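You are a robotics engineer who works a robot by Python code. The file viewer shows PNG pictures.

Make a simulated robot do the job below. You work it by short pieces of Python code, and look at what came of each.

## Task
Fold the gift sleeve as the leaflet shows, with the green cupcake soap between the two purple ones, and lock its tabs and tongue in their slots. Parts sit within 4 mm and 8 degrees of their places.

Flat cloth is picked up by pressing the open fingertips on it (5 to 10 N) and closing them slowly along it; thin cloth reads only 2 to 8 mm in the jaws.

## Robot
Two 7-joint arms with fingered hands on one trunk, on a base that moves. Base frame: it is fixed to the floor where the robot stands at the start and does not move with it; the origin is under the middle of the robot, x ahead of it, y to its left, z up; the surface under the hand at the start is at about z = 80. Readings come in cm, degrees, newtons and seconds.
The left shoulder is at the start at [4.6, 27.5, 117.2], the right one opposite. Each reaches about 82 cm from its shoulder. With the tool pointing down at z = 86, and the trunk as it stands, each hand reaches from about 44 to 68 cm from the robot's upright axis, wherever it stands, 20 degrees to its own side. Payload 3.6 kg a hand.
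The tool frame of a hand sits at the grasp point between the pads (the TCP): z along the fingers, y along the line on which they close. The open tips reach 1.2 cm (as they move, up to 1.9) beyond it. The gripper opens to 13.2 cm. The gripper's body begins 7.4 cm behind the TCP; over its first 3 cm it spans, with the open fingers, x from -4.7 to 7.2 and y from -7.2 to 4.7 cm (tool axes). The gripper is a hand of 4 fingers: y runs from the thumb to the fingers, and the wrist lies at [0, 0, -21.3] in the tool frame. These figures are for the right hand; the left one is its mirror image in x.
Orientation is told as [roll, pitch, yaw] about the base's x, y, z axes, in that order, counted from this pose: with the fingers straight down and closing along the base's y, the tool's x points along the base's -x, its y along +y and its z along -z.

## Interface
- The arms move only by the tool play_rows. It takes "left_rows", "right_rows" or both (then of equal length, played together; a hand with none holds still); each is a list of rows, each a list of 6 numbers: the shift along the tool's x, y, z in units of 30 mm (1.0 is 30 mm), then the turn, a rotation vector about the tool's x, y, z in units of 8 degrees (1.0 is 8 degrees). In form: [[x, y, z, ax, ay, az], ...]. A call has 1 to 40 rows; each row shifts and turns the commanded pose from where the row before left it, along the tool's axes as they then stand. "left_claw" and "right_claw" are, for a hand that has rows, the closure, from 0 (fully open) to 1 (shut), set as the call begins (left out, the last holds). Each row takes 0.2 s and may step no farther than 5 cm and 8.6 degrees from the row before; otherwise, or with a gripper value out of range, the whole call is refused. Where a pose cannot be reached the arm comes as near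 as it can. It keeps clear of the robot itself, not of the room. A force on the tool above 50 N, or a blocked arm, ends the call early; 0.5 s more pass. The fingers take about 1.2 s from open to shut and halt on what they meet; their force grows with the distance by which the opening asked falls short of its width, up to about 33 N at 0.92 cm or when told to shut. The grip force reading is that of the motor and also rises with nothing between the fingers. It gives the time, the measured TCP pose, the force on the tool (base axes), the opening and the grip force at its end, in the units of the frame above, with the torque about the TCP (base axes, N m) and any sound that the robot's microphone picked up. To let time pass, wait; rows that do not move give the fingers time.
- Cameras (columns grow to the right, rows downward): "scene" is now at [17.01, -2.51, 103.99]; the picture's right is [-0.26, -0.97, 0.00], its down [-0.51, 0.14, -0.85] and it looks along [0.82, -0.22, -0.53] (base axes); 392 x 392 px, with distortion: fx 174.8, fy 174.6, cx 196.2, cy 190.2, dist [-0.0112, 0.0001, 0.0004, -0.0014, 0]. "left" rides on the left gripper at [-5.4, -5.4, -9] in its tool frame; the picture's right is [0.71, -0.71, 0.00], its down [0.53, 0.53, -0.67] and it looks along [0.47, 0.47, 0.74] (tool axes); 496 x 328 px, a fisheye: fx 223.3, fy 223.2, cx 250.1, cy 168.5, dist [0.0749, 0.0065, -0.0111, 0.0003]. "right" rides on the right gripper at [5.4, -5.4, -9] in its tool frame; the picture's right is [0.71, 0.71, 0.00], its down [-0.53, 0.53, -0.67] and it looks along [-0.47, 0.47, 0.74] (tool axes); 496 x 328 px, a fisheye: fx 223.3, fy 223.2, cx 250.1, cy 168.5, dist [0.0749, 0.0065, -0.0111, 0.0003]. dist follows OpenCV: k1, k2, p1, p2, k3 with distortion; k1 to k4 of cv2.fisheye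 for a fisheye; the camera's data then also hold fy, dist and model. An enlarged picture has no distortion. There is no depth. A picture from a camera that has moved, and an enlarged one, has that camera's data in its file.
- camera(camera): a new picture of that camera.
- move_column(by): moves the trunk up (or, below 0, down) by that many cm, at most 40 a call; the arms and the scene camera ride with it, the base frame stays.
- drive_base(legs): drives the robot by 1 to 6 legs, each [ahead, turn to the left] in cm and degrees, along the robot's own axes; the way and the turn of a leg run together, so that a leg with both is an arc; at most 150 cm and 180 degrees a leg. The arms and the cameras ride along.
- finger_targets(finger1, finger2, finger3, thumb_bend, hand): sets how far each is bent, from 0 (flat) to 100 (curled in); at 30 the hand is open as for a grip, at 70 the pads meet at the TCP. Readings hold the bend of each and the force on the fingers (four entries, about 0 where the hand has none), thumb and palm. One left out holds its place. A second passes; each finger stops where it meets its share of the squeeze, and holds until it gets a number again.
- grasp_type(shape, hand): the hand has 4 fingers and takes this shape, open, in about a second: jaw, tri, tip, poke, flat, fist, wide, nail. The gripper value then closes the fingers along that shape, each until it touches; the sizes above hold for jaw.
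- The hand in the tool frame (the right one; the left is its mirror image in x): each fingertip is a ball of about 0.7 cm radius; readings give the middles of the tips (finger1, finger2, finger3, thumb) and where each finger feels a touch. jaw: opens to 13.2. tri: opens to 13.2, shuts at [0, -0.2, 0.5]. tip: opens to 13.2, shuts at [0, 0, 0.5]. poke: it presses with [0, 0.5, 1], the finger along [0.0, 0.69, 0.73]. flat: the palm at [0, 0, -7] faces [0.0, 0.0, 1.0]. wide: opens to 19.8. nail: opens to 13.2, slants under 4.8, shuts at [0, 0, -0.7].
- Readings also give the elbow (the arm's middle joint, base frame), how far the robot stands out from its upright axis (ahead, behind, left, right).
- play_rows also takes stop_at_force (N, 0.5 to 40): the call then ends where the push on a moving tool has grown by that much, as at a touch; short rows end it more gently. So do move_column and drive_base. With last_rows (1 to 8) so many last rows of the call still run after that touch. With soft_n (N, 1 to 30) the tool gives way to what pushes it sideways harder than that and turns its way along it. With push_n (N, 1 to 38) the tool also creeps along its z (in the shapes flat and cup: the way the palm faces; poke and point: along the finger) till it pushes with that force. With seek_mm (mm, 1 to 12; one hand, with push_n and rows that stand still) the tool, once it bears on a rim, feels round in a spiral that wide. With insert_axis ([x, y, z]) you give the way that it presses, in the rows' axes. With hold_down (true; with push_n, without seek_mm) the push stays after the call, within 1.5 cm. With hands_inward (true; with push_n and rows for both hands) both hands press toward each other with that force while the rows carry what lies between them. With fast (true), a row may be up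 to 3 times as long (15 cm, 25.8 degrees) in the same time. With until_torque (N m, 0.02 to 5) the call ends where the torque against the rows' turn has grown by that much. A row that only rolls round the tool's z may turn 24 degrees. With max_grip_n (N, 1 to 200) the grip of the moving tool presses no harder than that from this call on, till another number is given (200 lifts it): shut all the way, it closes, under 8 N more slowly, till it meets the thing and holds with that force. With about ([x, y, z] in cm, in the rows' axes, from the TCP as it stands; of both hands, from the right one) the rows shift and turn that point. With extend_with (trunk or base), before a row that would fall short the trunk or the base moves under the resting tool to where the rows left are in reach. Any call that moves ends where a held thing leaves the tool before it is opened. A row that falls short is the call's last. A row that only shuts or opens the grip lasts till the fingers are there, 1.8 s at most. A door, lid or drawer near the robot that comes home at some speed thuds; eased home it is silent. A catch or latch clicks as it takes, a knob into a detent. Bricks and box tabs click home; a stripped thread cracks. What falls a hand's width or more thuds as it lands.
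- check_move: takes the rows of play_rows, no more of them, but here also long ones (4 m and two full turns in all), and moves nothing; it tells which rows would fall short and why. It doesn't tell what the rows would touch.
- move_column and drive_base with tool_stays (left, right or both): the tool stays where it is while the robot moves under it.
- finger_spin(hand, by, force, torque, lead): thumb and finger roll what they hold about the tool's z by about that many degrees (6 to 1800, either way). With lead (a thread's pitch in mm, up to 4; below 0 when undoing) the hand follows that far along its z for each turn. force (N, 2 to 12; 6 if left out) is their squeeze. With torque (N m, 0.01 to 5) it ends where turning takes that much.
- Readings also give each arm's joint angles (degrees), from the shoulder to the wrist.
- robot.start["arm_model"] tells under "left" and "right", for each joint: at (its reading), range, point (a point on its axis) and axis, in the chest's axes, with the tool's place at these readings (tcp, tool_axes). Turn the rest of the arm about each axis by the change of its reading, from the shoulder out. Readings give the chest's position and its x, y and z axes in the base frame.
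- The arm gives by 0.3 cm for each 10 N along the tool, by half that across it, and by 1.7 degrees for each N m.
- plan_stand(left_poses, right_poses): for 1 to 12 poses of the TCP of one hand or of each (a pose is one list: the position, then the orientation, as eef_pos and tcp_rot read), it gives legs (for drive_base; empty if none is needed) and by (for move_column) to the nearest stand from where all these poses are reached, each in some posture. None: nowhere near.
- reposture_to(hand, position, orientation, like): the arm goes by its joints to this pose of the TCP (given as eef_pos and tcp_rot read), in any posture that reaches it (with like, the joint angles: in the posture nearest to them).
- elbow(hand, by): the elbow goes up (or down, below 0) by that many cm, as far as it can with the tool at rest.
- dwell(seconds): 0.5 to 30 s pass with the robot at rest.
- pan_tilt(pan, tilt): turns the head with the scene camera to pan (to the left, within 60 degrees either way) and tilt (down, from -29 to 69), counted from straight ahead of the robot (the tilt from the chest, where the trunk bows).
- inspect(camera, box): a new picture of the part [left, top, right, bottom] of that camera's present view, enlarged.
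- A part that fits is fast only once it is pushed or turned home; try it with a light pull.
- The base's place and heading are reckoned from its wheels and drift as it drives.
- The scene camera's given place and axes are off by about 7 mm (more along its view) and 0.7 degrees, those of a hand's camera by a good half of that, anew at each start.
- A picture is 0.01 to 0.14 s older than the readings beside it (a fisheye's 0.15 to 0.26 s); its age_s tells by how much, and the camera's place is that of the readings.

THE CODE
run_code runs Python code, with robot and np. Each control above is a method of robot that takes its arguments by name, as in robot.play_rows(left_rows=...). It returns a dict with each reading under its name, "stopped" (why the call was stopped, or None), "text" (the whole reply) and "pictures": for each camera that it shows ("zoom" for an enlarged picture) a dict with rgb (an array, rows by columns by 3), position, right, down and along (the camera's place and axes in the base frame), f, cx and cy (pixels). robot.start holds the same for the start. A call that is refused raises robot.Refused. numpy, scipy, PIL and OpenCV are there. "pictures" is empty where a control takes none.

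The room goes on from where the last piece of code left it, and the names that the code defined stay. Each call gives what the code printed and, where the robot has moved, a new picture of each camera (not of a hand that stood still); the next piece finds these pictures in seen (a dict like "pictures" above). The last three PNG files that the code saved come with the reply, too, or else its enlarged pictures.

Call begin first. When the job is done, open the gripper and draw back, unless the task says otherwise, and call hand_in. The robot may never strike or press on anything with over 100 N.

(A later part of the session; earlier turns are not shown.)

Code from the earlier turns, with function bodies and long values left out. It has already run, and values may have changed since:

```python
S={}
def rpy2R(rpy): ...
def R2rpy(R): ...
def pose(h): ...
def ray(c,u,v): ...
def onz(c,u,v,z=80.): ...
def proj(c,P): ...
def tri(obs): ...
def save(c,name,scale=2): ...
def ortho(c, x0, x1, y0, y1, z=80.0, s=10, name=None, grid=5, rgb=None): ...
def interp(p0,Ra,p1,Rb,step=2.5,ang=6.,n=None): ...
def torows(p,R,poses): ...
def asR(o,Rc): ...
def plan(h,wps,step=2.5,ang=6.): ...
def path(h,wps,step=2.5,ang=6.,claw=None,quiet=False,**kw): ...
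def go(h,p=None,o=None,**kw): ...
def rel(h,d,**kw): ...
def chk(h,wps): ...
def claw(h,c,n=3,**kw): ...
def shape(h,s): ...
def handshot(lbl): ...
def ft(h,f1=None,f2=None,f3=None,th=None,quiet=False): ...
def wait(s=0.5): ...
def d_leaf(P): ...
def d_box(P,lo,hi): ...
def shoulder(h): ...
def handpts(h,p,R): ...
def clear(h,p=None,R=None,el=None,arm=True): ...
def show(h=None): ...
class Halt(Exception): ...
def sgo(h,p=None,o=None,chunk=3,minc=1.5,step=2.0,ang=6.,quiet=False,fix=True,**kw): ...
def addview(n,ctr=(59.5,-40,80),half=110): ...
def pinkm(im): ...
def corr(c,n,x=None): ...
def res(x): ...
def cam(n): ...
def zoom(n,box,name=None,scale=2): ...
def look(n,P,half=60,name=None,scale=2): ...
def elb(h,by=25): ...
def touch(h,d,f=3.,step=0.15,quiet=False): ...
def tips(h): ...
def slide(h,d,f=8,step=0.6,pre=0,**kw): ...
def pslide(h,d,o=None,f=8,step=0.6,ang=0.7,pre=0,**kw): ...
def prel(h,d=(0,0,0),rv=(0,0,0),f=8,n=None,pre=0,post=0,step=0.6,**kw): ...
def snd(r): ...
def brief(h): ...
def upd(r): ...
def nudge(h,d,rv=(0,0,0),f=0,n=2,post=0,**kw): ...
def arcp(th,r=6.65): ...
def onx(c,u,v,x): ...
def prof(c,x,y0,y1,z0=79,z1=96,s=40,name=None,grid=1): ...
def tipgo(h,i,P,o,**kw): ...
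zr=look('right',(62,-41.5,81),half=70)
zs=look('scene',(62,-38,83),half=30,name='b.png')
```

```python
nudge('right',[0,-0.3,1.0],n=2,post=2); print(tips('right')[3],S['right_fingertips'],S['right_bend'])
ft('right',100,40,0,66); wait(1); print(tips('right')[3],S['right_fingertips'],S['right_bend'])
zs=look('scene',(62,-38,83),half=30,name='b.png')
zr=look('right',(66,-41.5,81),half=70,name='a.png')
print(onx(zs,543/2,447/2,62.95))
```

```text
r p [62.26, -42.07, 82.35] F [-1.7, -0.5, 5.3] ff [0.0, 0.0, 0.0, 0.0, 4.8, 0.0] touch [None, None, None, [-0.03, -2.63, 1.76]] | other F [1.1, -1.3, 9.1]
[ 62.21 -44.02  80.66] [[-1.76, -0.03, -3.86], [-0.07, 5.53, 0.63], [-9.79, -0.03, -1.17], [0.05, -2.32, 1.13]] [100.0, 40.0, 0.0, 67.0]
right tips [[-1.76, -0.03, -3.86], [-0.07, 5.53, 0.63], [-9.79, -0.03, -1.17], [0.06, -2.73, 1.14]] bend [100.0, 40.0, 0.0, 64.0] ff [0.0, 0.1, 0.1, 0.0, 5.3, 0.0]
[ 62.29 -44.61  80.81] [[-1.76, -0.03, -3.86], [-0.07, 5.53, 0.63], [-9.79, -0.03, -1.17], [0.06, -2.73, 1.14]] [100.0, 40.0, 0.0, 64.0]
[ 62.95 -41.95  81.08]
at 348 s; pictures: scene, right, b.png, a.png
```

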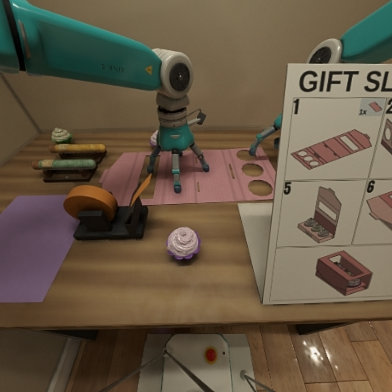

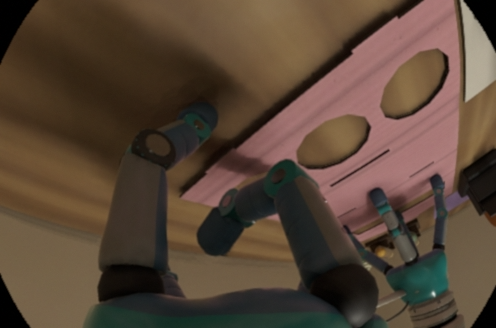

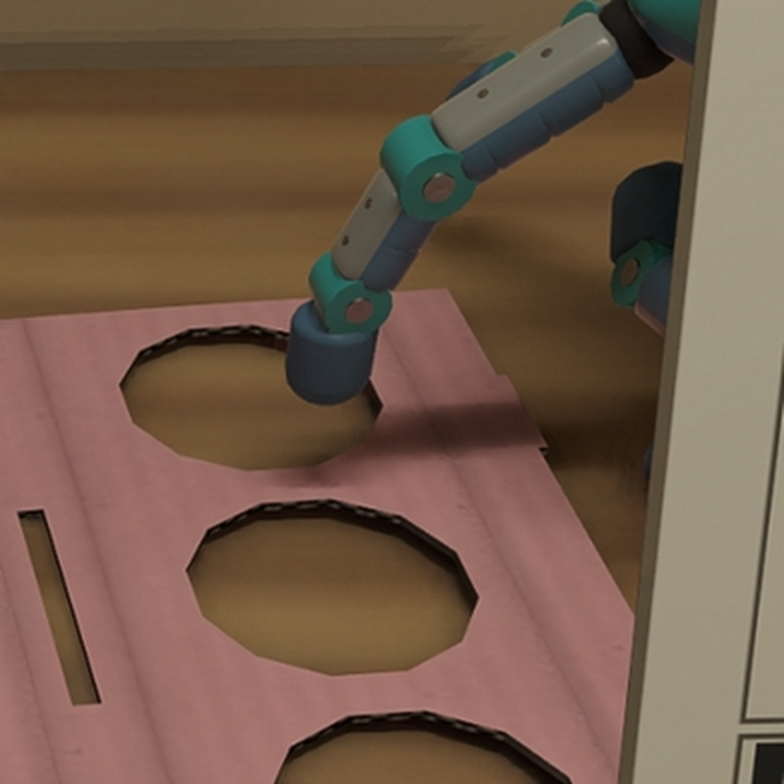

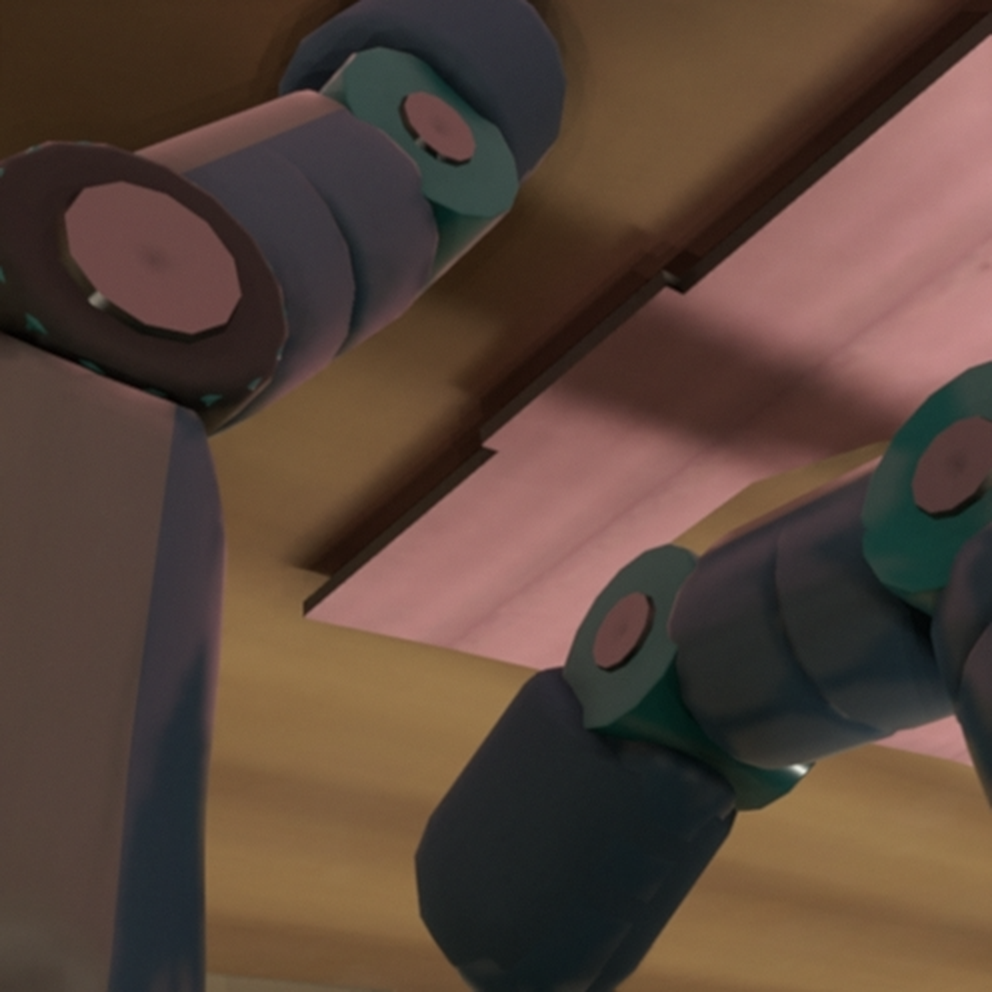

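```python
nudge('right',[0,0,2.0],n=2,post=2); print(tips('right')[3],S['right_fingertips'],S['right_bend'])
ft('right',100,40,0,50); ft('right',100,40,0,66); wait(1); print(tips('right')[3],S['right_fingertips'],S['right_bend'])
tipgo('right',3,[62.1,-43.3,82.0],[15,0,0],minc=0.3)
tipgo('right',3,[62.1,-43.2,81.05],[15,0,0],minc=0.3)
touch('right',[0,0.9,0],f=2,step=0.08); print(tips('right')[3],S.get('right_touch'),S['right_fingertips'][3])
zs=look('scene',(62,-38,83),half=30,name='b.png')
zr=look('right',(62,-41.5,81),half=70,name='a.png')
```

```text
r p [62.13, -42.18, 84.13] F [0.0, 1.1, 1.3] ff [0.0, 0.1, 0.1, 0.2, 0.0, 0.0] touch None | other F [0.8, 0.2, 9.5]
[ 62.08 -44.49  82.35] [[-1.76, -0.03, -3.86], [-0.07, 5.53, 0.63], [-9.79, -0.03, -1.17], [0.05, -2.69, 1.13]] [100.0, 40.0, 0.0, 64.0]
right tips [[-1.76, -0.03, -3.86], [-0.07, 5.53, 0.63], [-9.79, -0.03, -1.17], [0.04, -3.9, 0.46]] bend [100.0, 40.0, 0.0, 50.0] ff [0.0, 0.1, 0.0, 0.0, 0.0, 0.0]
right tips [[-1.76, -0.03, -3.86], [-0.07, 5.53, 0.63], [-9.79, -0.03, -1.17], [-0.01, -1.28, 0.52]] bend [100.0, 40.0, 0.0, 65.0] ff [0.1, 0.1, 0.0, 0.0, 0.0, 0.2]
[ 62.12 -43.28  83.3 ] [[-1.76, -0.03, -3.86], [-0.07, 5.53, 0.63], [-9.79, -0.03, -1.17], [-0.01, -1.28, 0.52]] [100.0, 40.0, 0.0, 65.0]
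right pos [62.17, -42.18, 82.85] rot [14.9, 0.0, 0.0] F [-0.3, -1.0, -0.8] w 3.43 ff [0.0, 0.0, 0.0, 0.0, 0.0, 0.0] elb [39.8, -55.46, 120.58] clr (2.9, 'fore-leaf')
[[ 63.93 -43.2   86.57]
 [ 62.24 -36.67  83.66]
 [ 71.96 -42.51  83.97]
 [ 62.18 -43.28  82.02]]
right pos [62.16, -41.95, 82.0] rot [15.0, 0.0, -0.1] F [0.0, 0.2, 0.2] w 3.43 ff [0.0, 0.0, 0.0, 0.1, 0.0, 0.0] elb [40.01, -55.4, 119.41] clr (2.1, 'fore-leaf')
[[ 63.92 -42.98  85.72]
 [ 62.24 -36.45  82.82]
 [ 71.95 -42.3   83.12]
 [ 62.17 -43.05  81.17]]
right pos [62.09, -41.21, 81.92] rot [15.0, 0.0, -0.1] F [0.6, -1.4, 0.3] w 3.46 ff [0.0, 0.0, 0.0, 0.0, 1.1, 0.1] elb [39.9, -54.65, 119.33] clr (1.9, 'fore-leaf')
[ 62.07 -42.26  81.03] [None, None, None, [0.01, -0.9, 0.77]] [0.02, -1.24, 0.59]
at 357 s; pictures: scene, right, b.png, a.png
```

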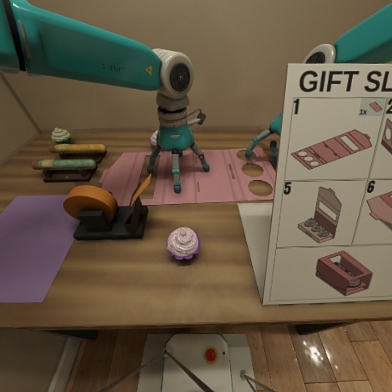

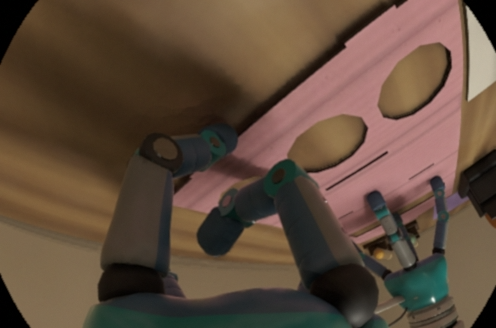

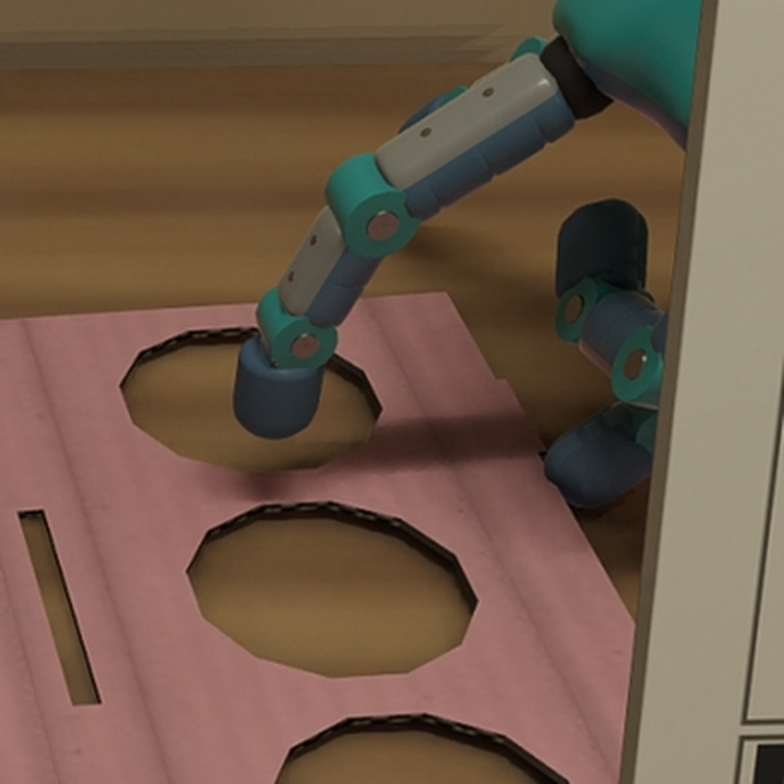

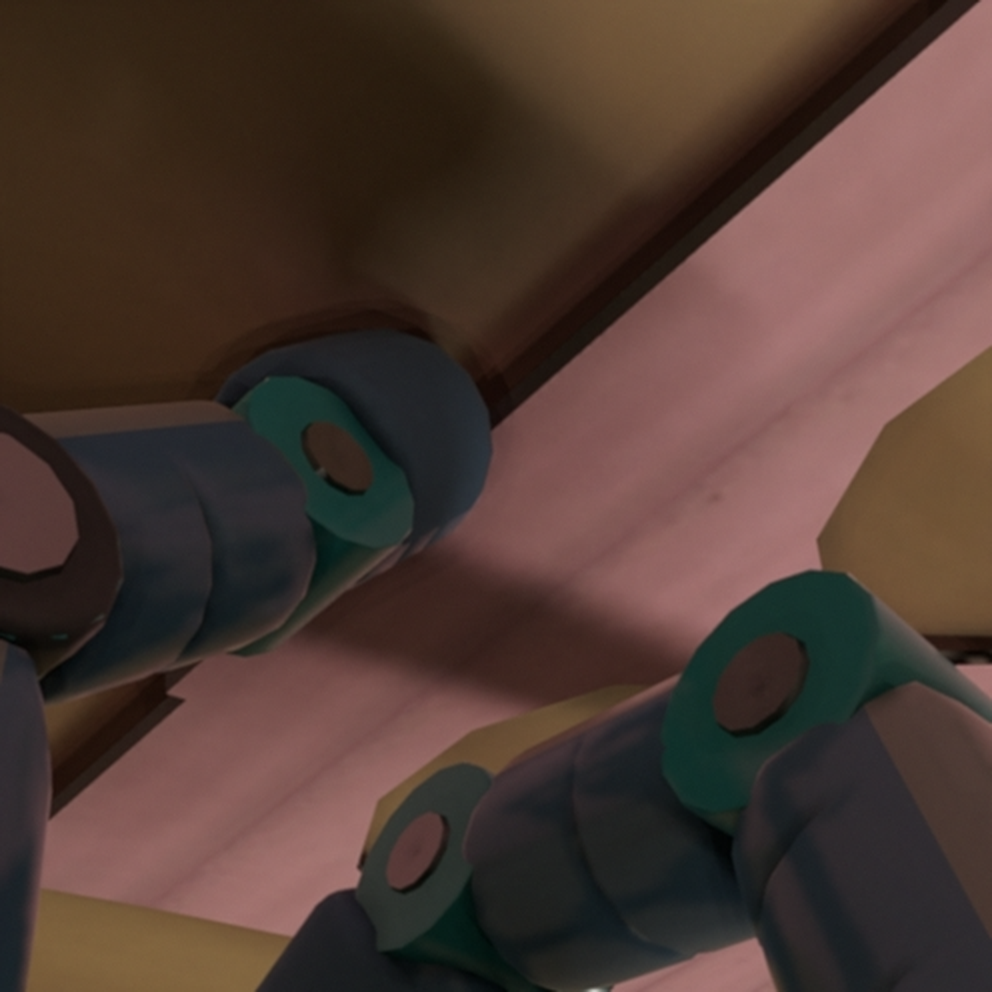

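```python
nudge('right',[0,0.12,0],n=1,post=1)
for d in [(0.06,0.4),(0.08,0.5),(0.1,0.5),(0.13,0.5),(0.15,0.5)]:
    nudge('right',[0,d[0],d[1]],n=1); print('    ',tips('right')[3],S['right_fingertips'][3])
    if np.linalg.norm(S['right_contact_force'])>8: break
zs=look('scene',(62,-38,83),half=30,name='b.png')
zr=look('right',tips('right')[3],half=70,name='a.png')
```

```text
r p [62.13, -41.1, 81.79] F [-0.3, 0.5, -0.1] ff [0.1, 0.0, 0.0, 0.0, 0.2, 0.0] touch None | other F [-0.1, 0.5, 11.6]
r p [62.17, -41.0, 82.18] F [0.6, -0.1, -0.1] ff [0.0, 0.0, 0.0, 0.1, 0.0, 0.1] touch None | other F [0.1, -0.4, 10.6]
     [ 62.15 -42.14  81.3 ] [0.02, -1.33, 0.55]
r p [62.08, -40.92, 82.6] F [0.3, 0.1, 1.1] ff [0.1, 0.0, 0.0, 0.0, 0.0, 0.0] touch None | other F [-2.1, 1.1, 10.1]
     [ 62.06 -42.06  81.72] [0.02, -1.33, 0.55]
r p [62.08, -40.72, 83.27] F [-0.1, -0.2, 0.0] ff [0.0, 0.1, 0.0, 0.1, 0.0, 0.0] touch None | other F [-1.1, 0.1, 10.8]
     [ 62.06 -41.86  82.39] [0.02, -1.33, 0.55]
r p [62.0, -40.71, 83.71] F [0.7, -0.1, -0.9] ff [0.0, 0.0, 0.0, 0.1, 0.0, 0.1] touch None | other F [0.7, 1.0, 10.1]
     [ 61.98 -41.85  82.83] [0.02, -1.33, 0.55]
r p [62.14, -40.41, 84.2] F [-0.5, 0.1, 0.3] ff [0.0, 0.0, 0.0, 0.1, 0.0, 0.1] touch None | other F [-1.2, 0.5, 10.0]
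     [ 62.12 -41.55  83.32] [0.02, -1.33, 0.55]
at 361 s; pictures: scene, right, b.png, a.png
```

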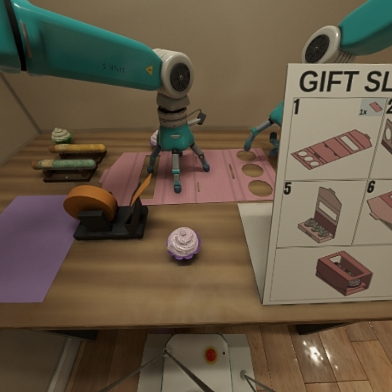

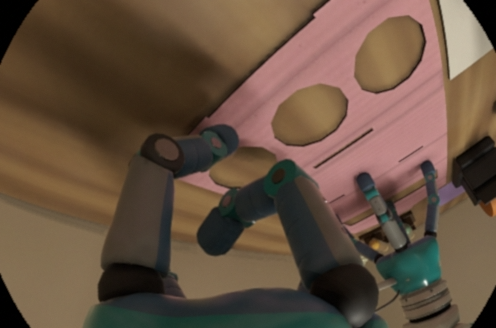

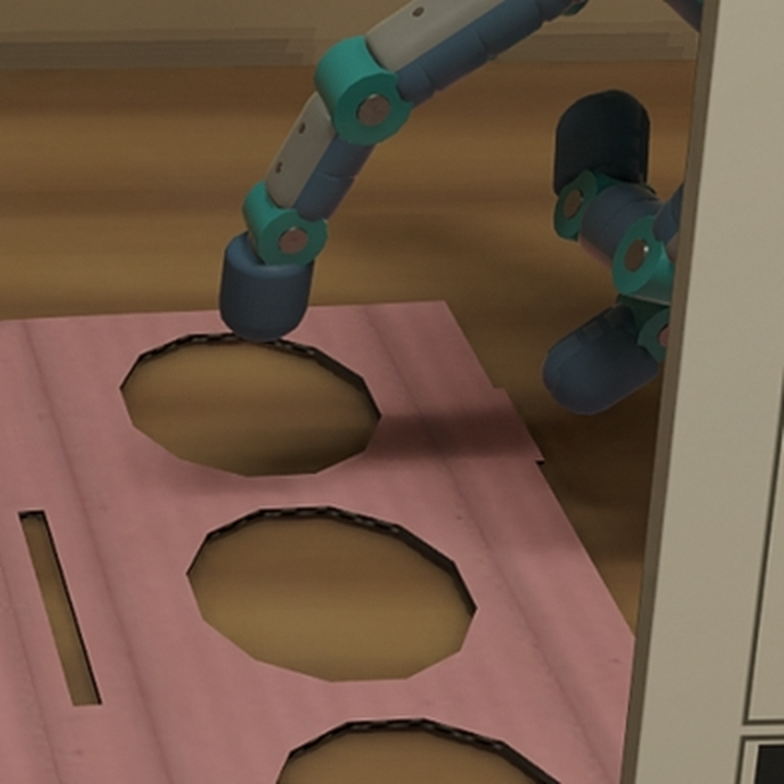

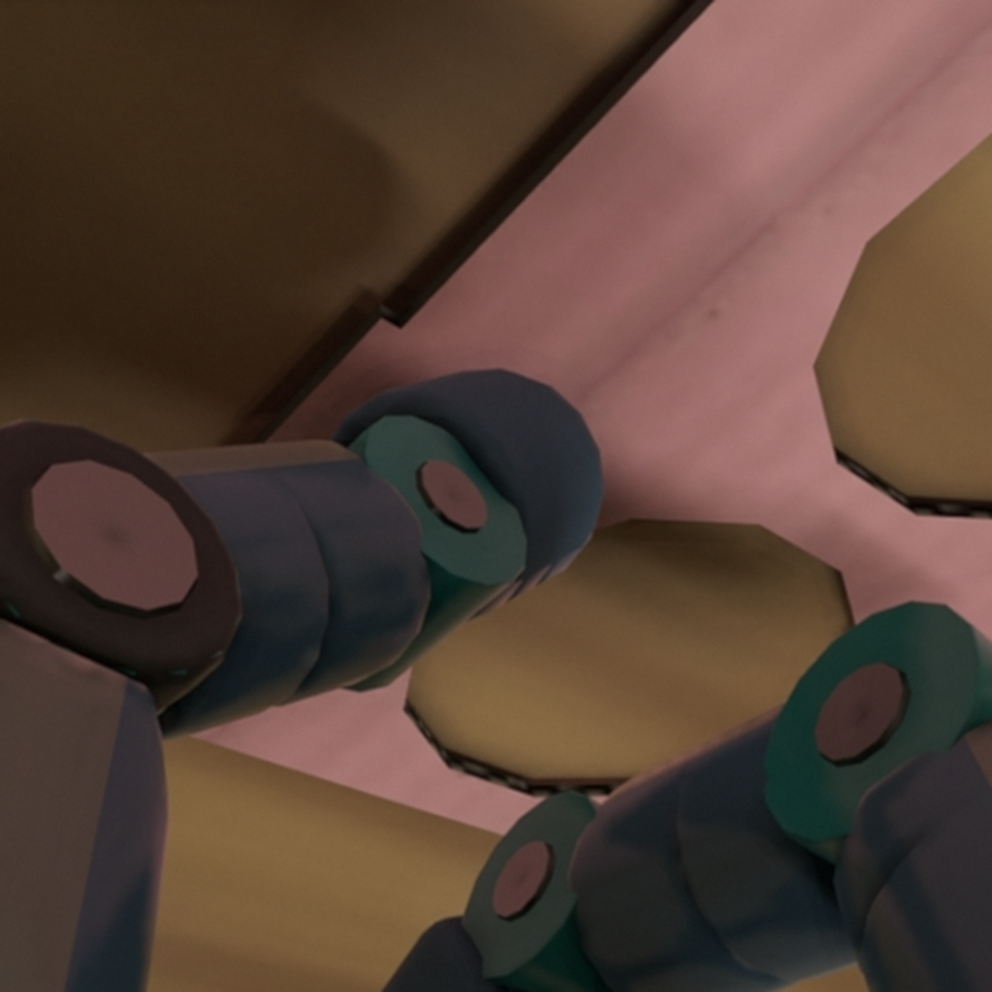

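```python
sh=shoulder('right'); el=np.array(S['right_elbow']); p,R=pose('right'); w=p+R@[0,0,-21.3]
print(sh,np.linalg.norm(el-sh),np.linalg.norm(el-w),S['chest position'])
def elb_pred(w,sh,sw=0,L1=31.3,L2=28.9):
    d=np.linalg.norm(w-sh); u=(w-sh)/d
    if d>L1+L2: return None
    a=(L1**2-L2**2+d*d)/(2*d); r=np.sqrt(L1**2-a*a); up=np.array([0,0,1.])-u*u[2]; up/=np.linalg.norm(up); side=np.cross(u,up)
    return sh+u*a+r*(up*np.cos(np.radians(sw))+side*np.sin(np.radians(sw)))
def forec(w,sh,sw=25):
    e=elb_pred(np.array(w,float),sh,sw)
    if e is None: return np.nan
    t=np.linspace(0,1,15); return (d_leaf(w+(e-w)*t[:,None])-(4.6+t)).min()
for dz in [-6,-3,0,3]:
    print('dz',dz)
    for y in [-45,-36,-28,-22]:
        print('  y',y,np.array([forec(np.array([x,y,101.3]),sh+[0,0,dz]) for x in [53,55.3,57,58.8,60.5,62.2]]))
```

```text
[  9.76 -47.42 125.51] 31.65290487650699 29.193169192920365 [6.7, -19.63, 123.34]
dz -6
  y -45 [0.18 1.26 1.91 2.29 2.43 2.27]
  y -36 [0.31 1.3  1.84 2.17 2.15 1.72]
  y -28 [-0.03  0.76  1.06  1.06  0.61 -0.56]
  y -22 [-0.44 -0.23 -0.28 -0.84 -2.41   nan]
dz -3
  y -45 [0.39 1.49 2.11 2.48 2.57 2.32]
  y -36 [0.48 1.47 2.01 2.3  2.18 1.58]
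  y -28 [ 0.06  0.84  1.1   1.    0.33 -1.67]
  y -22 [-0.31 -0.21 -0.44 -1.38   nan   nan]
dz 0
  y -45 [0.52 1.61 2.18 2.51 2.52 2.06]
  y -36 [0.56 1.53 2.03 2.22 1.95 0.99]
  y -28 [ 0.06  0.78  0.94  0.64 -0.61   nan]
  y -22 [-0.3  -0.4  -0.97   nan   nan   nan]
dz 3
  y -45 [0.56 1.61 2.12 2.35 2.17 1.25]
  y -36 [ 0.53  1.45  1.87  1.9   1.3  -1.47]
  y -28 [-0.07  0.53  0.51 -0.33   nan   nan]
  y -22 [-0.46 -0.93 -2.79   nan   nan   nan]
at 361 s; pictures: none, as the robot has not moved
```

```python
nudge('right',[0,-1,4],n=3)
sgo('right',[61,-44,102],[0,0,0])
nudge('left',[0,0,4],n=3)
upd(robot.pan_tilt(pan=0,tilt=69)); sa=cam('scene')
r=upd(robot.drive_base(legs=[[3,0]])); snd(r); print(S['robot x, y, heading'],r['stopped']); show()
sb=cam('scene'); save(np.hstack([sa['rgb'],sb['rgb']]),'a.png',1.6)
upd(robot.pan_tilt(pan=0,tilt=45))
elb('right',15)
```

```text
r p [62.19, -41.36, 88.31] F [-0.7, -0.3, 0.6] ff [0.0, 0.0, 0.0, 0.1, 0.1, 0.0] touch None | other F [-1.1, 0.3, 10.9]
right pos [61.18, -43.87, 102.06] rot [-0.2, 0.1, 0.0] F [0.7, -0.2, 0.7] w 3.41 ff [0.1, 0.0, 0.0, 0.1, 0.0, 0.1] elb [38.18, -56.11, 136.15] clr (10.4, 'hand-leaf')
l p [58.88, -16.37, 84.76] F [0.2, 0.0, 0.6] ff [0.0, 0.0, 0.0, 0.0, 0.1, 0.1] touch None | other F [0.5, 0.5, 0.2]
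[9.77, -19.87, -1.5] None
left pos [61.88, -16.46, 84.81] rot [0.1, -0.1, 0.3] F [-1.0, -0.6, -0.1] w 13.1 ff [0.0, 0.1, 0.0, 0.0, 0.0, 0.0] elb [43.54, 4.76, 113.99] clr (8.1, 'hand-disp')
right pos [64.13, -43.89, 102.19] rot [-0.2, 0.1, 0.0] F [0.0, -0.7, 0.4] w 3.41 ff [0.0, 0.0, 0.0, 0.0, 0.0, 0.0] elb [41.21, -56.49, 136.07] clr (9.3, 'hand-wall')
right pos [64.32, -43.96, 101.98] rot [-0.2, 0.1, 0.0] F [-0.3, 0.3, 0.5] w 3.41 ff [0.0, 0.0, 0.0, 0.0, 0.0, 0.1] elb [40.77, -50.47, 139.26] clr (9.1, 'hand-wall')
[117.9, 31.9, -146.3, 73.5, 155.2, -51.3, -71.2]
at 371 s; pictures: scene, right, left, a.png
```

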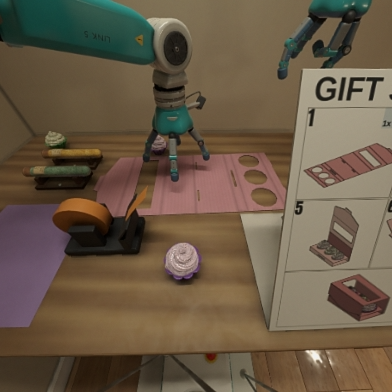

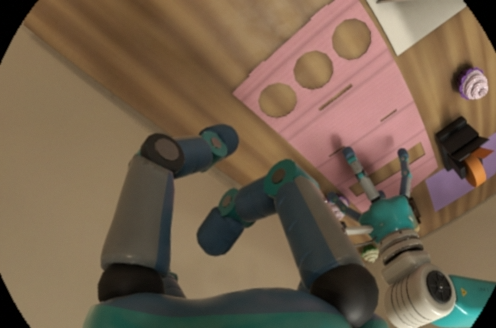

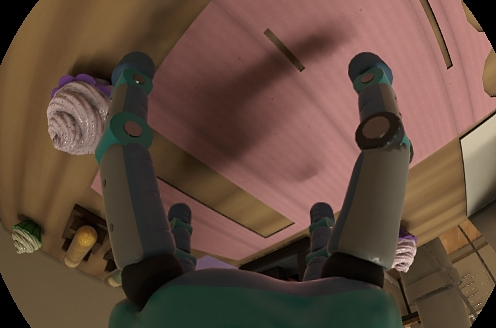

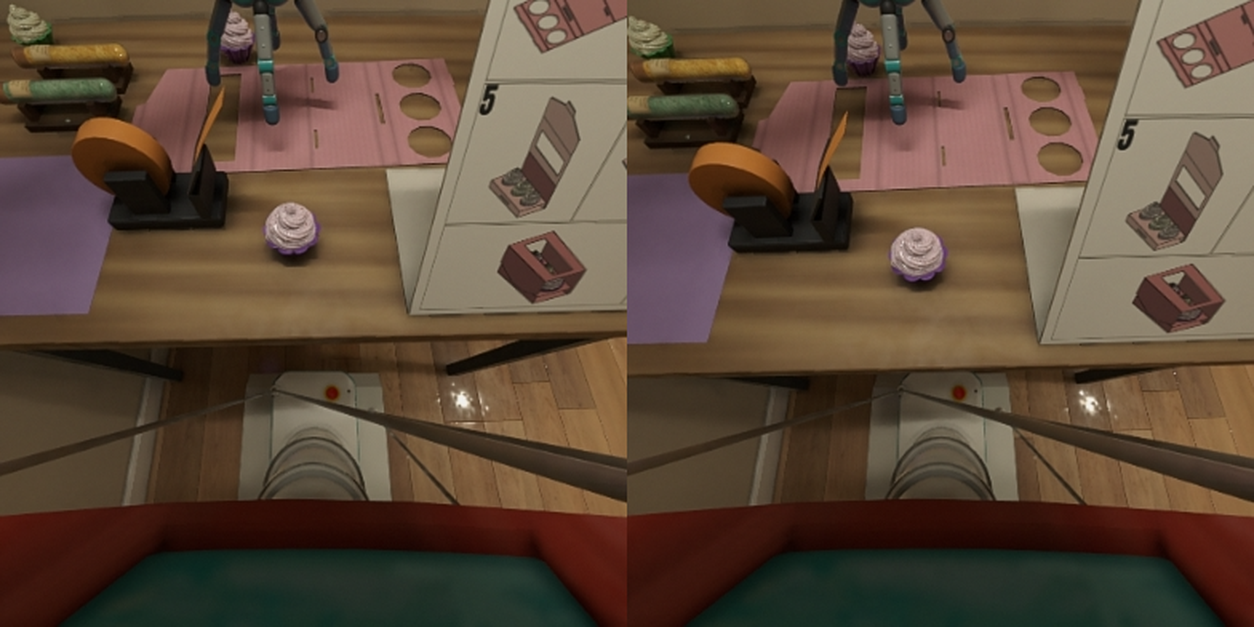

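```python
sgo('left',[58.8,-15.7,83.0],[0,0,0])
touch('left',[0,0,-2.3],f=4)
prel('left',f=14,n=1,post=3,hold_down=True)
shape('right','nail'); wait(1)
claw('right',0.78,n=5); wait(1); print(S['right_fingertips'])
sgo('right',[62.25,-38,92],[0,0,0],minc=1.0)
sgo('right',[62.25,-38,88],[0,0,90],minc=1.0)
sgo('right',[62.2,-36.3,82.5],[0,0,90],minc=1.0)
zr=zoom('right',[130,20,400,260]); b=ortho(zr,54,70,-44,-26,z=80.35,s=50,grid=1,name='a.png')
```

```text
left pos [58.76, -15.7, 82.91] rot [0.1, -0.1, 0.3] F [0.4, 0.6, 0.0] w 13.1 ff [0.1, 0.0, 0.0, 0.0, 0.0, 0.0] elb [44.01, 7.38, 112.66] clr (4.9, 'hand-disp')
left pos [58.89, -15.78, 81.31] rot [0.0, 0.0, -0.2] F [0.8, 0.5, 1.2] w 13.06 ff [0.4, 0.1, 0.6, 0.1, 0.5, 0.0] elb [43.14, 6.97, 111.53] clr (5.0, 'hand-disp')
STOPPED stopped in row 15 (left hand): the force on the tool changed by as much as was asked; the commanded pose now lies on the row's line, as far along as the tool got
left pos [59.02, -15.83, 81.17] rot [-0.4, -0.1, -0.3] F [-1.6, 2.9, 12.1] w 13.13 ff [5.5, 0.5, 5.4, 0.0, 1.8, 0.1] elb [43.18, 6.72, 111.59] clr (5.0, 'hand-disp')
right nail tips [[8.7, 0.02, -0.25], [0.04, 7.25, 0.54], [-9.66, 0.04, -1.02], [0.02, -7.08, 0.64]] bend [16.0, 30.0, 6.0, 32.0] w 13.1
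right pos [64.22, -43.9, 102.02] rot [-0.2, 0.1, 0.0] F [-0.4, 0.2, 0.1] w 2.87 ff [0.1, 0.1, 0.0, 0.1, 0.0, 0.0] elb [40.88, -50.31, 139.0] clr (9.6, 'hand-wall')
[[9.58, 0.04, -0.88], [-0.04, 2.08, -0.71], [-9.36, 0.04, -0.88], [0.04, -2.14, -0.56]]
right pos [62.15, -38.01, 91.94] rot [-0.2, 0.1, -0.1] F [-0.7, 0.7, 0.4] w 2.87 ff [0.0, 0.0, 0.0, 0.1, 0.1, 0.1] elb [43.72, -50.69, 131.51] clr (10.2, 'hand-leaf')
right pos [62.12, -37.97, 88.11] rot [0.3, 0.1, 90.1] F [0.1, 0.6, 0.6] w 2.87 ff [0.1, 0.0, 0.0, 0.0, 0.0, 0.0] elb [44.0, -53.52, 125.44] clr (8.6, 'fore-leaf')
right pos [62.2, -36.44, 82.55] rot [-0.1, 0.1, 90.0] F [-0.7, 1.0, -0.1] w 2.87 ff [0.1, 0.0, 0.0, 0.0, 0.0, 0.0] elb [44.03, -50.73, 121.01] clr (4.8, 'fore-leaf')
at 393 s; pictures: scene, right, left, a.png
```

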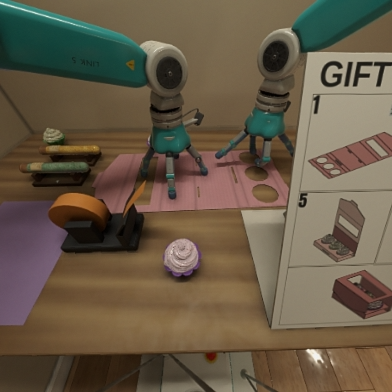

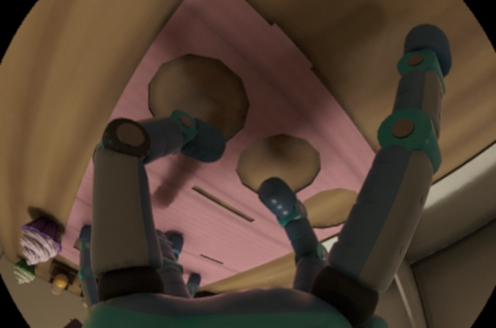

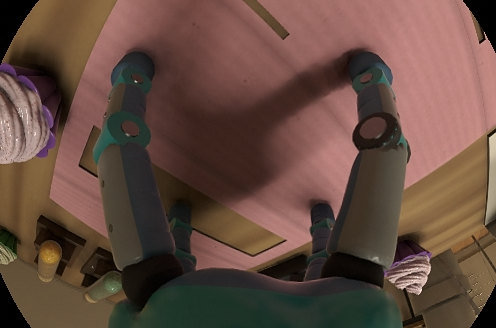

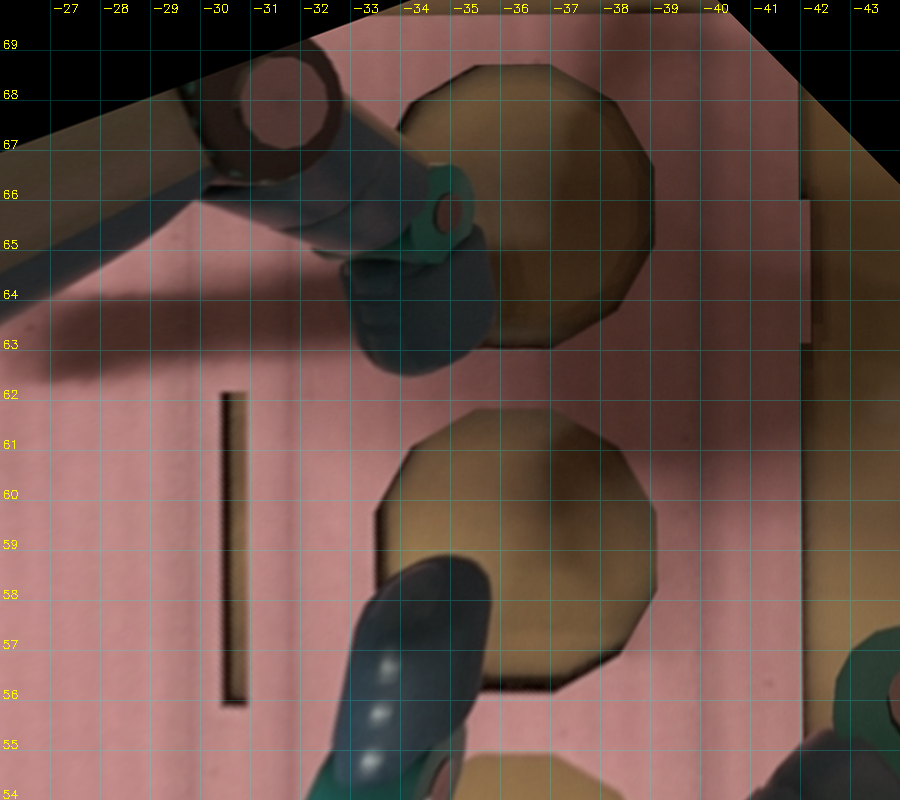

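```python
sgo('right',[62.45,-36.3,81.0],[0,0,90],minc=1.0)
touch('right',[0,0,-1.4],f=2.5,step=0.1)
nudge('right',[0,0,0],f=4,n=1,post=1)
r=upd(robot.play_rows(right_rows=[[0]*6]*4,right_claw=1.0,max_grip_n=7,push_n=4)); snd(r); brief('right'); print(S['right_grip_width'],S['right_grip_force'])
wait(0.5)
th0=1
for th,dr in [(6,0),(12,0),(18,0),(24,-2),(30,-3),(36,-3),(41,-3),(46,-2),(51,0)]:
    r=nudge('right',arcp(th)-arcp(th0)+[0,-0.04 if th>20 else 0,0],rv=(dr,0,0),n=2); th0=th; print('   ',th,S['right_grip_width'],S['right_grip_force'],clear('right'))
    if r['stopped'] or (th>20 and S['right_finger forces'][0]>1): break
wait(1); print(S['right_mean force'],S['left_mean force'])
zs=look('scene',(55,-33,83),half=50,name='b.png')
prof(zs,48.3,-42,-22,79,92,s=45,name='a.png')
```

```text
right pos [62.45, -36.34, 81.01] rot [-0.2, 0.1, 90.0] F [-0.3, 0.3, 0.4] w 2.87 ff [0.0, 0.1, 0.0, 0.0, 0.0, 0.0] elb [43.8, -50.33, 119.49] clr (3.7, 'fore-leaf')
right pos [62.44, -36.27, 79.9] rot [-0.2, 0.0, 90.0] F [0.1, -0.7, 1.1] w 2.93 ff [0.0, 0.4, 0.6, 0.0, 0.2, 0.0] elb [43.8, -50.3, 118.73] clr (3.0, 'fore-leaf')
STOPPED stopped in row 13 (right hand): the force on the tool changed by as much as was asked; the commanded pose now lies on the row's line, as far along as the tool got
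r p [62.46, -36.26, 79.87] F [0.4, -0.8, 3.4] ff [0.0, 1.5, 0.5, 0.0, 1.5, 0.1] touch [None, [-0.04, 1.93, -0.1], [-9.52, -0.07, -0.37], [-0.01, -2.07, 0.0]] | other F [0.0, 1.7, 14.0]
r p [62.52, -36.29, 79.91] F [1.8, -0.8, 4.4] ff [0.1, 0.4, 0.8, 0.0, 3.6, 0.1] touch [None, [-0.01, 1.02, -0.21], [-9.49, -0.01, -0.3], [0.03, -0.59, -0.27]] | other F [-0.8, 1.0, 14.4]
1.0 1.7
r p [62.5, -36.25, 80.41] F [2.3, 0.3, 2.0] ff [0.6, 3.3, 1.0, 0.1, 5.3, 0.1] touch [[8.67, -0.09, 0.39], [-0.29, 0.83, -0.22], [-9.01, 0.0, 0.16], [0.22, -0.18, -0.22]] | other F [-0.6, 1.6, 14.0]
    6 0.85 6.8 (3.2, 'fore-leaf')
r p [62.48, -36.21, 80.94] F [0.7, -2.1, -0.1] ff [0.0, 4.2, 0.0, 0.0, 5.2, 0.0] touch [None, [-0.32, 0.81, -0.25], None, [0.2, -0.27, -0.17]] | other F [-1.7, 1.8, 14.6]
    12 0.85 7.1 (3.7, 'fore-leaf')
r p [62.46, -36.0, 81.76] F [0.5, -2.7, -0.3] ff [0.0, 4.7, 0.0, 0.0, 5.0, 0.0] touch [None, [-0.25, 0.78, -0.04], None, [0.18, -0.31, -0.15]] | other F [1.1, 0.7, 13.8]
    18 0.84 7.4 (4.1, 'fore-leaf')
r p [62.45, -35.86, 82.29] F [-0.2, -2.5, -1.8] ff [0.0, 4.7, 0.0, 0.1, 4.5, 0.1] touch [None, [-0.1, 0.89, -0.1], None, [0.17, -0.34, -0.2]] | other F [-0.5, 0.5, 13.9]
    24 0.84 7.2 (4.5, 'fore-leaf')
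r p [62.52, -35.44, 83.01] F [-0.7, -1.8, -0.3] ff [0.0, 4.3, 0.0, 0.0, 4.3, 0.0] touch [None, [0.14, 0.82, -0.13], None, [0.21, -0.33, -0.2]] | other F [0.0, 2.3, 13.4]
    30 0.84 7.3 (5.0, 'fore-leaf')
r p [62.52, -35.28, 83.5] F [-1.5, -2.1, 0.1] ff [0.0, 4.8, 0.1, 0.1, 4.1, 0.0] touch [None, [0.04, 0.78, -0.1], None, [0.28, -0.33, -0.21]] | other F [-0.7, 2.1, 15.0]
    36 0.84 7.3 (5.3, 'fore-leaf')
r p [62.49, -34.94, 84.03] F [-0.4, -1.5, -0.9] ff [0.0, 4.8, 0.0, 0.0, 4.2, 0.0] touch [None, [0.14, 0.88, -0.05], None, [0.29, -0.31, -0.32]] | other F [-0.2, 2.1, 14.1]
    41 0.84 7.0 (5.2, 'fore-leaf')
r p [62.51, -34.55, 84.43] F [-0.9, -2.3, -0.6] ff [0.0, 4.8, 0.1, 0.0, 4.3, 0.0] touch [None, [0.18, 0.92, -0.08], None, [0.3, -0.25, -0.15]] | other F [0.2, 0.4, 15.0]
    46 0.67 7.0 (5.4, 'fore-leaf')
r p [62.54, -34.1, 84.93] F [-0.6, -2.8, -0.2] ff [0.1, 5.2, 0.1, 0.1, 4.5, 0.0] touch [None, [0.23, 0.87, -0.15], None, [0.42, -0.32, -0.04]] | other F [0.6, 1.9, 13.6]
    51 0.65 6.7 (5.4, 'fore-leaf')
[-0.77, -2.12, -0.1] [0.33, 1.29, 13.9]
at 408 s; pictures: scene, right, b.png, a.png
```

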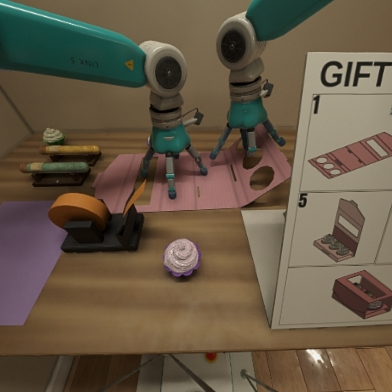

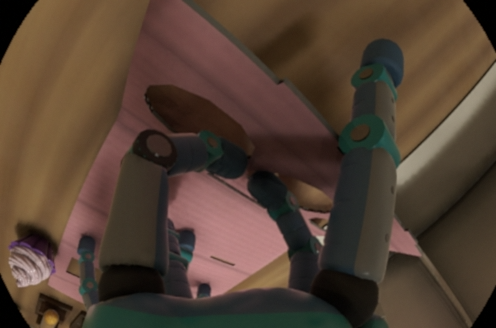

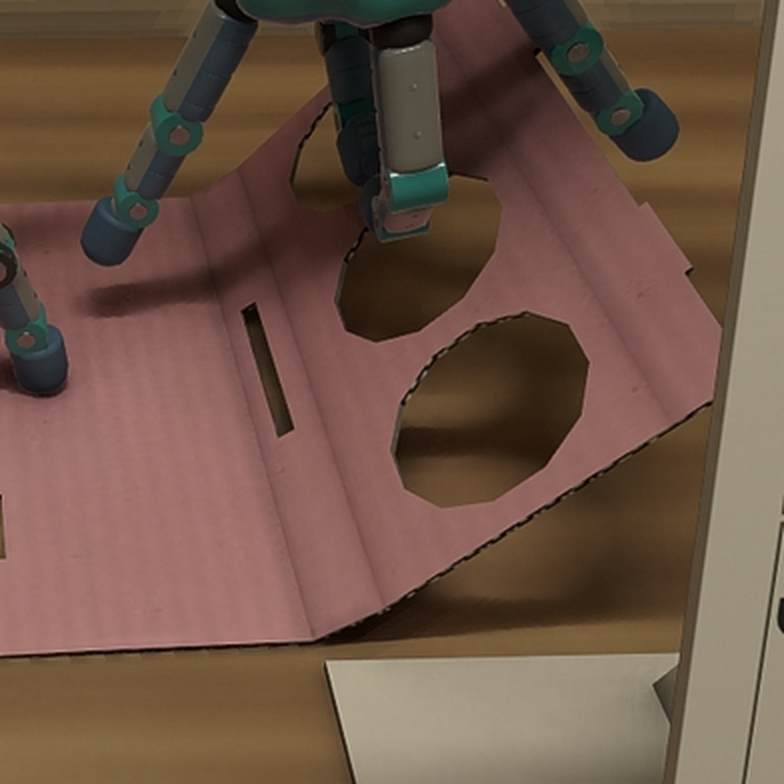

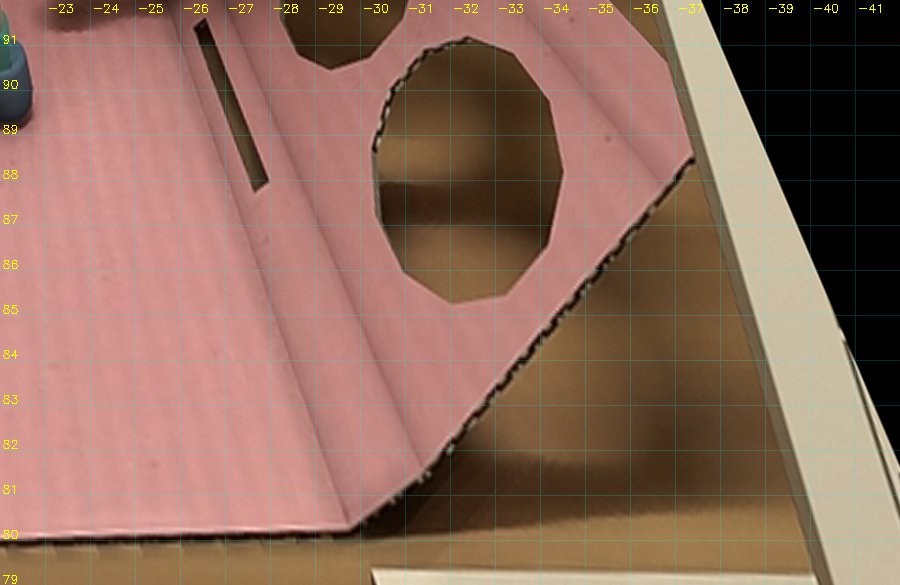

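```python
for th,dr in [(44,3),(37,4),(31,4)]:
    r=nudge('right',arcp(th)-arcp(th0)+[0,0.04,0],rv=(dr,0,0),n=2); th0=th
claw('right',0.78,n=4); wait(1)
nudge('right',[0,0.3,3.0],n=3); wait(1)
zs=look('scene',(55,-33,83),half=50,name='b.png')
prof(zs,48.3,-42,-22,79,92,s=45,name='a.png')
```

```text
r p [62.52, -34.6, 84.26] F [-0.5, -1.6, -0.1] ff [0.0, 5.3, 0.1, 0.0, 4.6, 0.0] touch [None, [0.32, 0.82, -0.13], None, [0.26, -0.2, -0.09]] | other F [-1.2, 0.5, 14.5]
r p [62.65, -35.1, 83.69] F [0.4, 0.0, -0.8] ff [0.0, 5.0, 0.0, 0.1, 4.8, 0.0] touch [None, [0.26, 0.83, -0.14], None, [0.31, -0.3, -0.08]] | other F [-1.3, -0.5, 13.6]
r p [62.49, -35.51, 83.07] F [0.1, 1.7, -1.9] ff [0.1, 5.2, 0.0, 0.0, 4.6, 0.1] touch [None, [0.36, 0.78, -0.02], None, [0.31, -0.22, -0.14]] | other F [-0.3, 0.7, 14.9]
right pos [62.5, -35.54, 83.09] rot [0.0, 2.1, 89.8] F [0.4, 0.1, 0.1] w 2.93 ff [0.0, 0.0, 0.0, 0.0, 0.1, 0.0] elb [44.32, -49.83, 120.83] clr (5.1, 'fore-leaf')
r p [62.58, -35.16, 86.04] F [1.4, -0.7, -0.1] ff [0.0, 0.0, 0.0, 0.0, 0.1, 0.1] touch None | other F [-0.9, 1.1, 12.4]
at 416 s; pictures: scene, right, b.png, a.png
```

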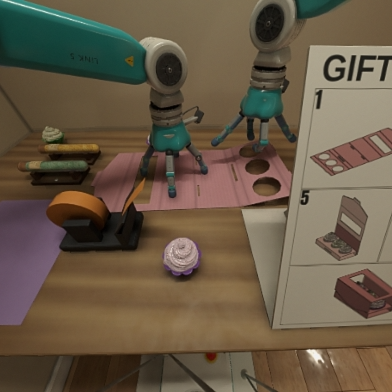

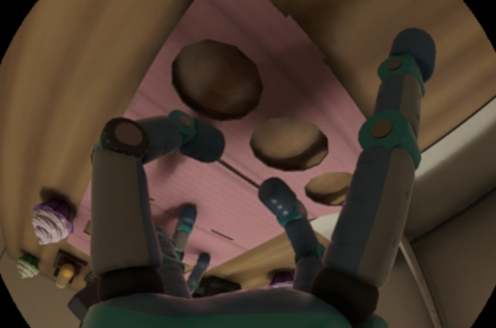

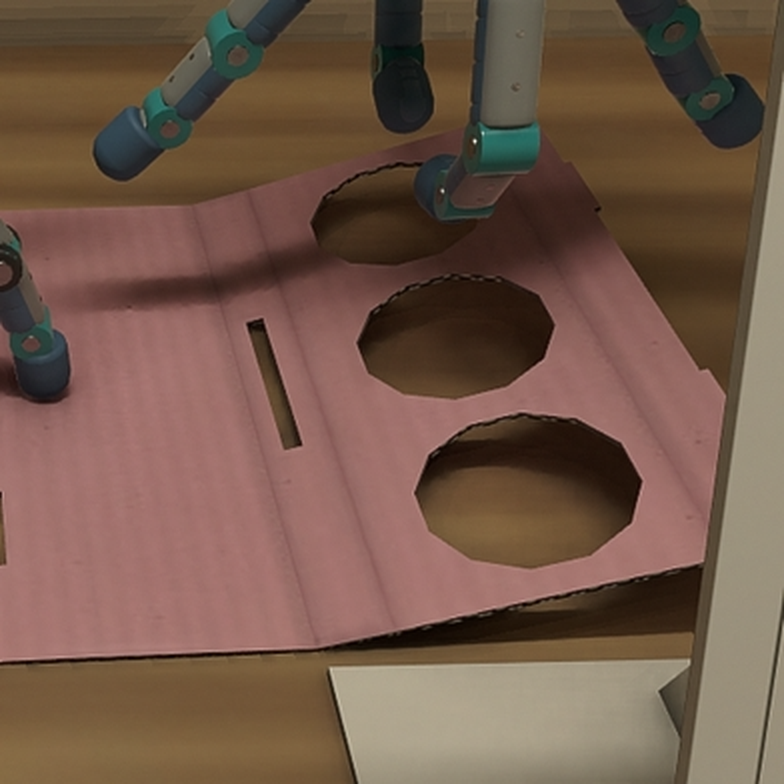

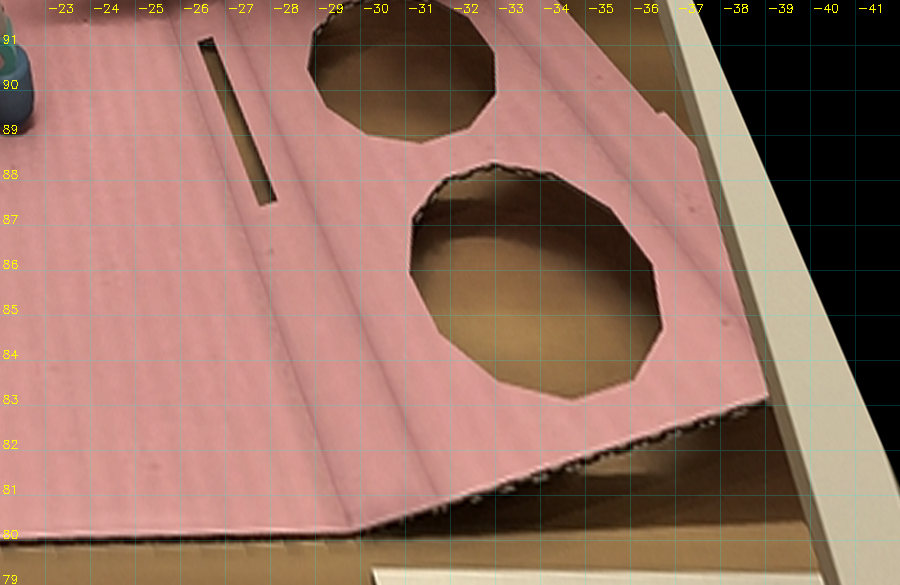

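```python
sgo('right',[62,-39,90],[0,0,90],minc=1.0)
sgo('right',[62,-41,89],[0,0,0],minc=1.0)
upd(robot.play_rows(right_rows=[[0]*6],max_grip_n=200))
shape('right','tip'); wait(1)
claw('right',0.77,n=6); wait(1); print(S['right_fingertips'],S['right_bend'])
tipgo('right',3,[62.45,-43.2,85],[20,0,0],minc=1.0)
elb('right',8)
tipgo('right',3,[62.45,-43.2,81.8],[20,0,0],minc=1.0,step=0.8)
tipgo('right',3,[62.45,-41.75,81.3],[20,0,0],minc=1.0,step=0.5)
zs=look('scene',(62,-38,83),half=30,name='b.png')
zr=look('right',tips('right')[3]*0.6+tips('right')[1]*0.4,half=80,name='a.png')
```

```text
right pos [61.93, -39.11, 89.93] rot [0.0, 0.0, 90.3] F [-0.3, 0.3, -0.2] w 2.93 ff [0.0, 0.1, 0.0, 0.0, 0.1, 0.0] elb [43.56, -55.26, 126.53] clr (9.5, 'fore-leaf')
right pos [62.04, -40.89, 89.09] rot [0.1, 0.1, 0.2] F [0.0, 0.3, -0.8] w 2.93 ff [0.0, 0.0, 0.0, 0.0, 0.0, 0.0] elb [43.52, -54.16, 128.43] clr (9.1, 'hand-leaf')
right tip tips [[9.2, -0.02, -0.58], [0.01, 7.13, 0.62], [-9.23, 0.01, -0.61], [-0.01, -7.08, 0.55]] bend [9.0, 31.0, 9.0, 31.0] w 12.98
right pos [62.05, -40.9, 89.08] rot [0.1, 0.1, 0.2] F [-0.3, -0.6, -0.9] w 2.97 ff [0.0, 0.1, 0.0, 0.0, 0.0, 0.0] elb [43.52, -54.16, 128.43] clr (9.1, 'hand-leaf')
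[[8.87, 0.04, -0.37], [-0.01, 2.16, 0.49], [-9.6, -0.06, -0.96], [0.01, -2.19, 0.51]] [11.0, 61.0, 4.0, 61.0]
right pos [62.38, -41.32, 86.3] rot [19.8, 0.0, -0.2] F [0.5, 0.6, 0.9] w 2.97 ff [0.0, 0.0, 0.0, 0.1, 0.1, 0.0] elb [41.52, -60.08, 122.68] clr (5.5, 'fore-leaf')
[[ 53.51 -41.38  86.66]
 [ 62.4  -39.12  86.57]
 [ 71.98 -41.74  87.18]
 [ 62.36 -43.21  85.08]]
right pos [62.41, -41.37, 86.32] rot [19.8, -0.1, -0.2] F [-1.1, -0.9, -0.7] w 2.97 ff [0.1, 0.0, 0.0, 0.1, 0.0, 0.0] elb [43.09, -55.93, 126.64] clr (7.7, 'fore-leaf')
[96.4, 36.4, -135.8, 71.3, 163.6, -36.2, -87.3]
right pos [62.33, -41.2, 83.13] rot [20.0, 0.1, 0.1] F [0.9, -0.7, 0.1] w 2.97 ff [0.0, 0.1, 0.1, 0.0, 0.1, 0.0] elb [43.05, -56.92, 122.9] clr (5.2, 'fore-leaf')
[[ 53.46 -41.3   83.51]
 [ 62.34 -39.    83.41]
 [ 71.9  -41.48  84.07]
 [ 62.32 -43.08  81.9 ]]
right pos [62.41, -39.74, 82.67] rot [20.3, 0.2, -0.2] F [-0.1, 0.6, 0.4] w 2.97 ff [0.1, 0.1, 0.0, 0.0, 0.0, 0.1] elb [42.93, -56.93, 121.77] clr (4.5, 'fore-leaf')
[[ 53.54 -39.8   83.06]
 [ 62.43 -37.54  82.96]
 [ 71.98 -40.07  83.59]
 [ 62.39 -41.62  81.43]]
at 438 s; pictures: scene, right, b.png, a.png
```

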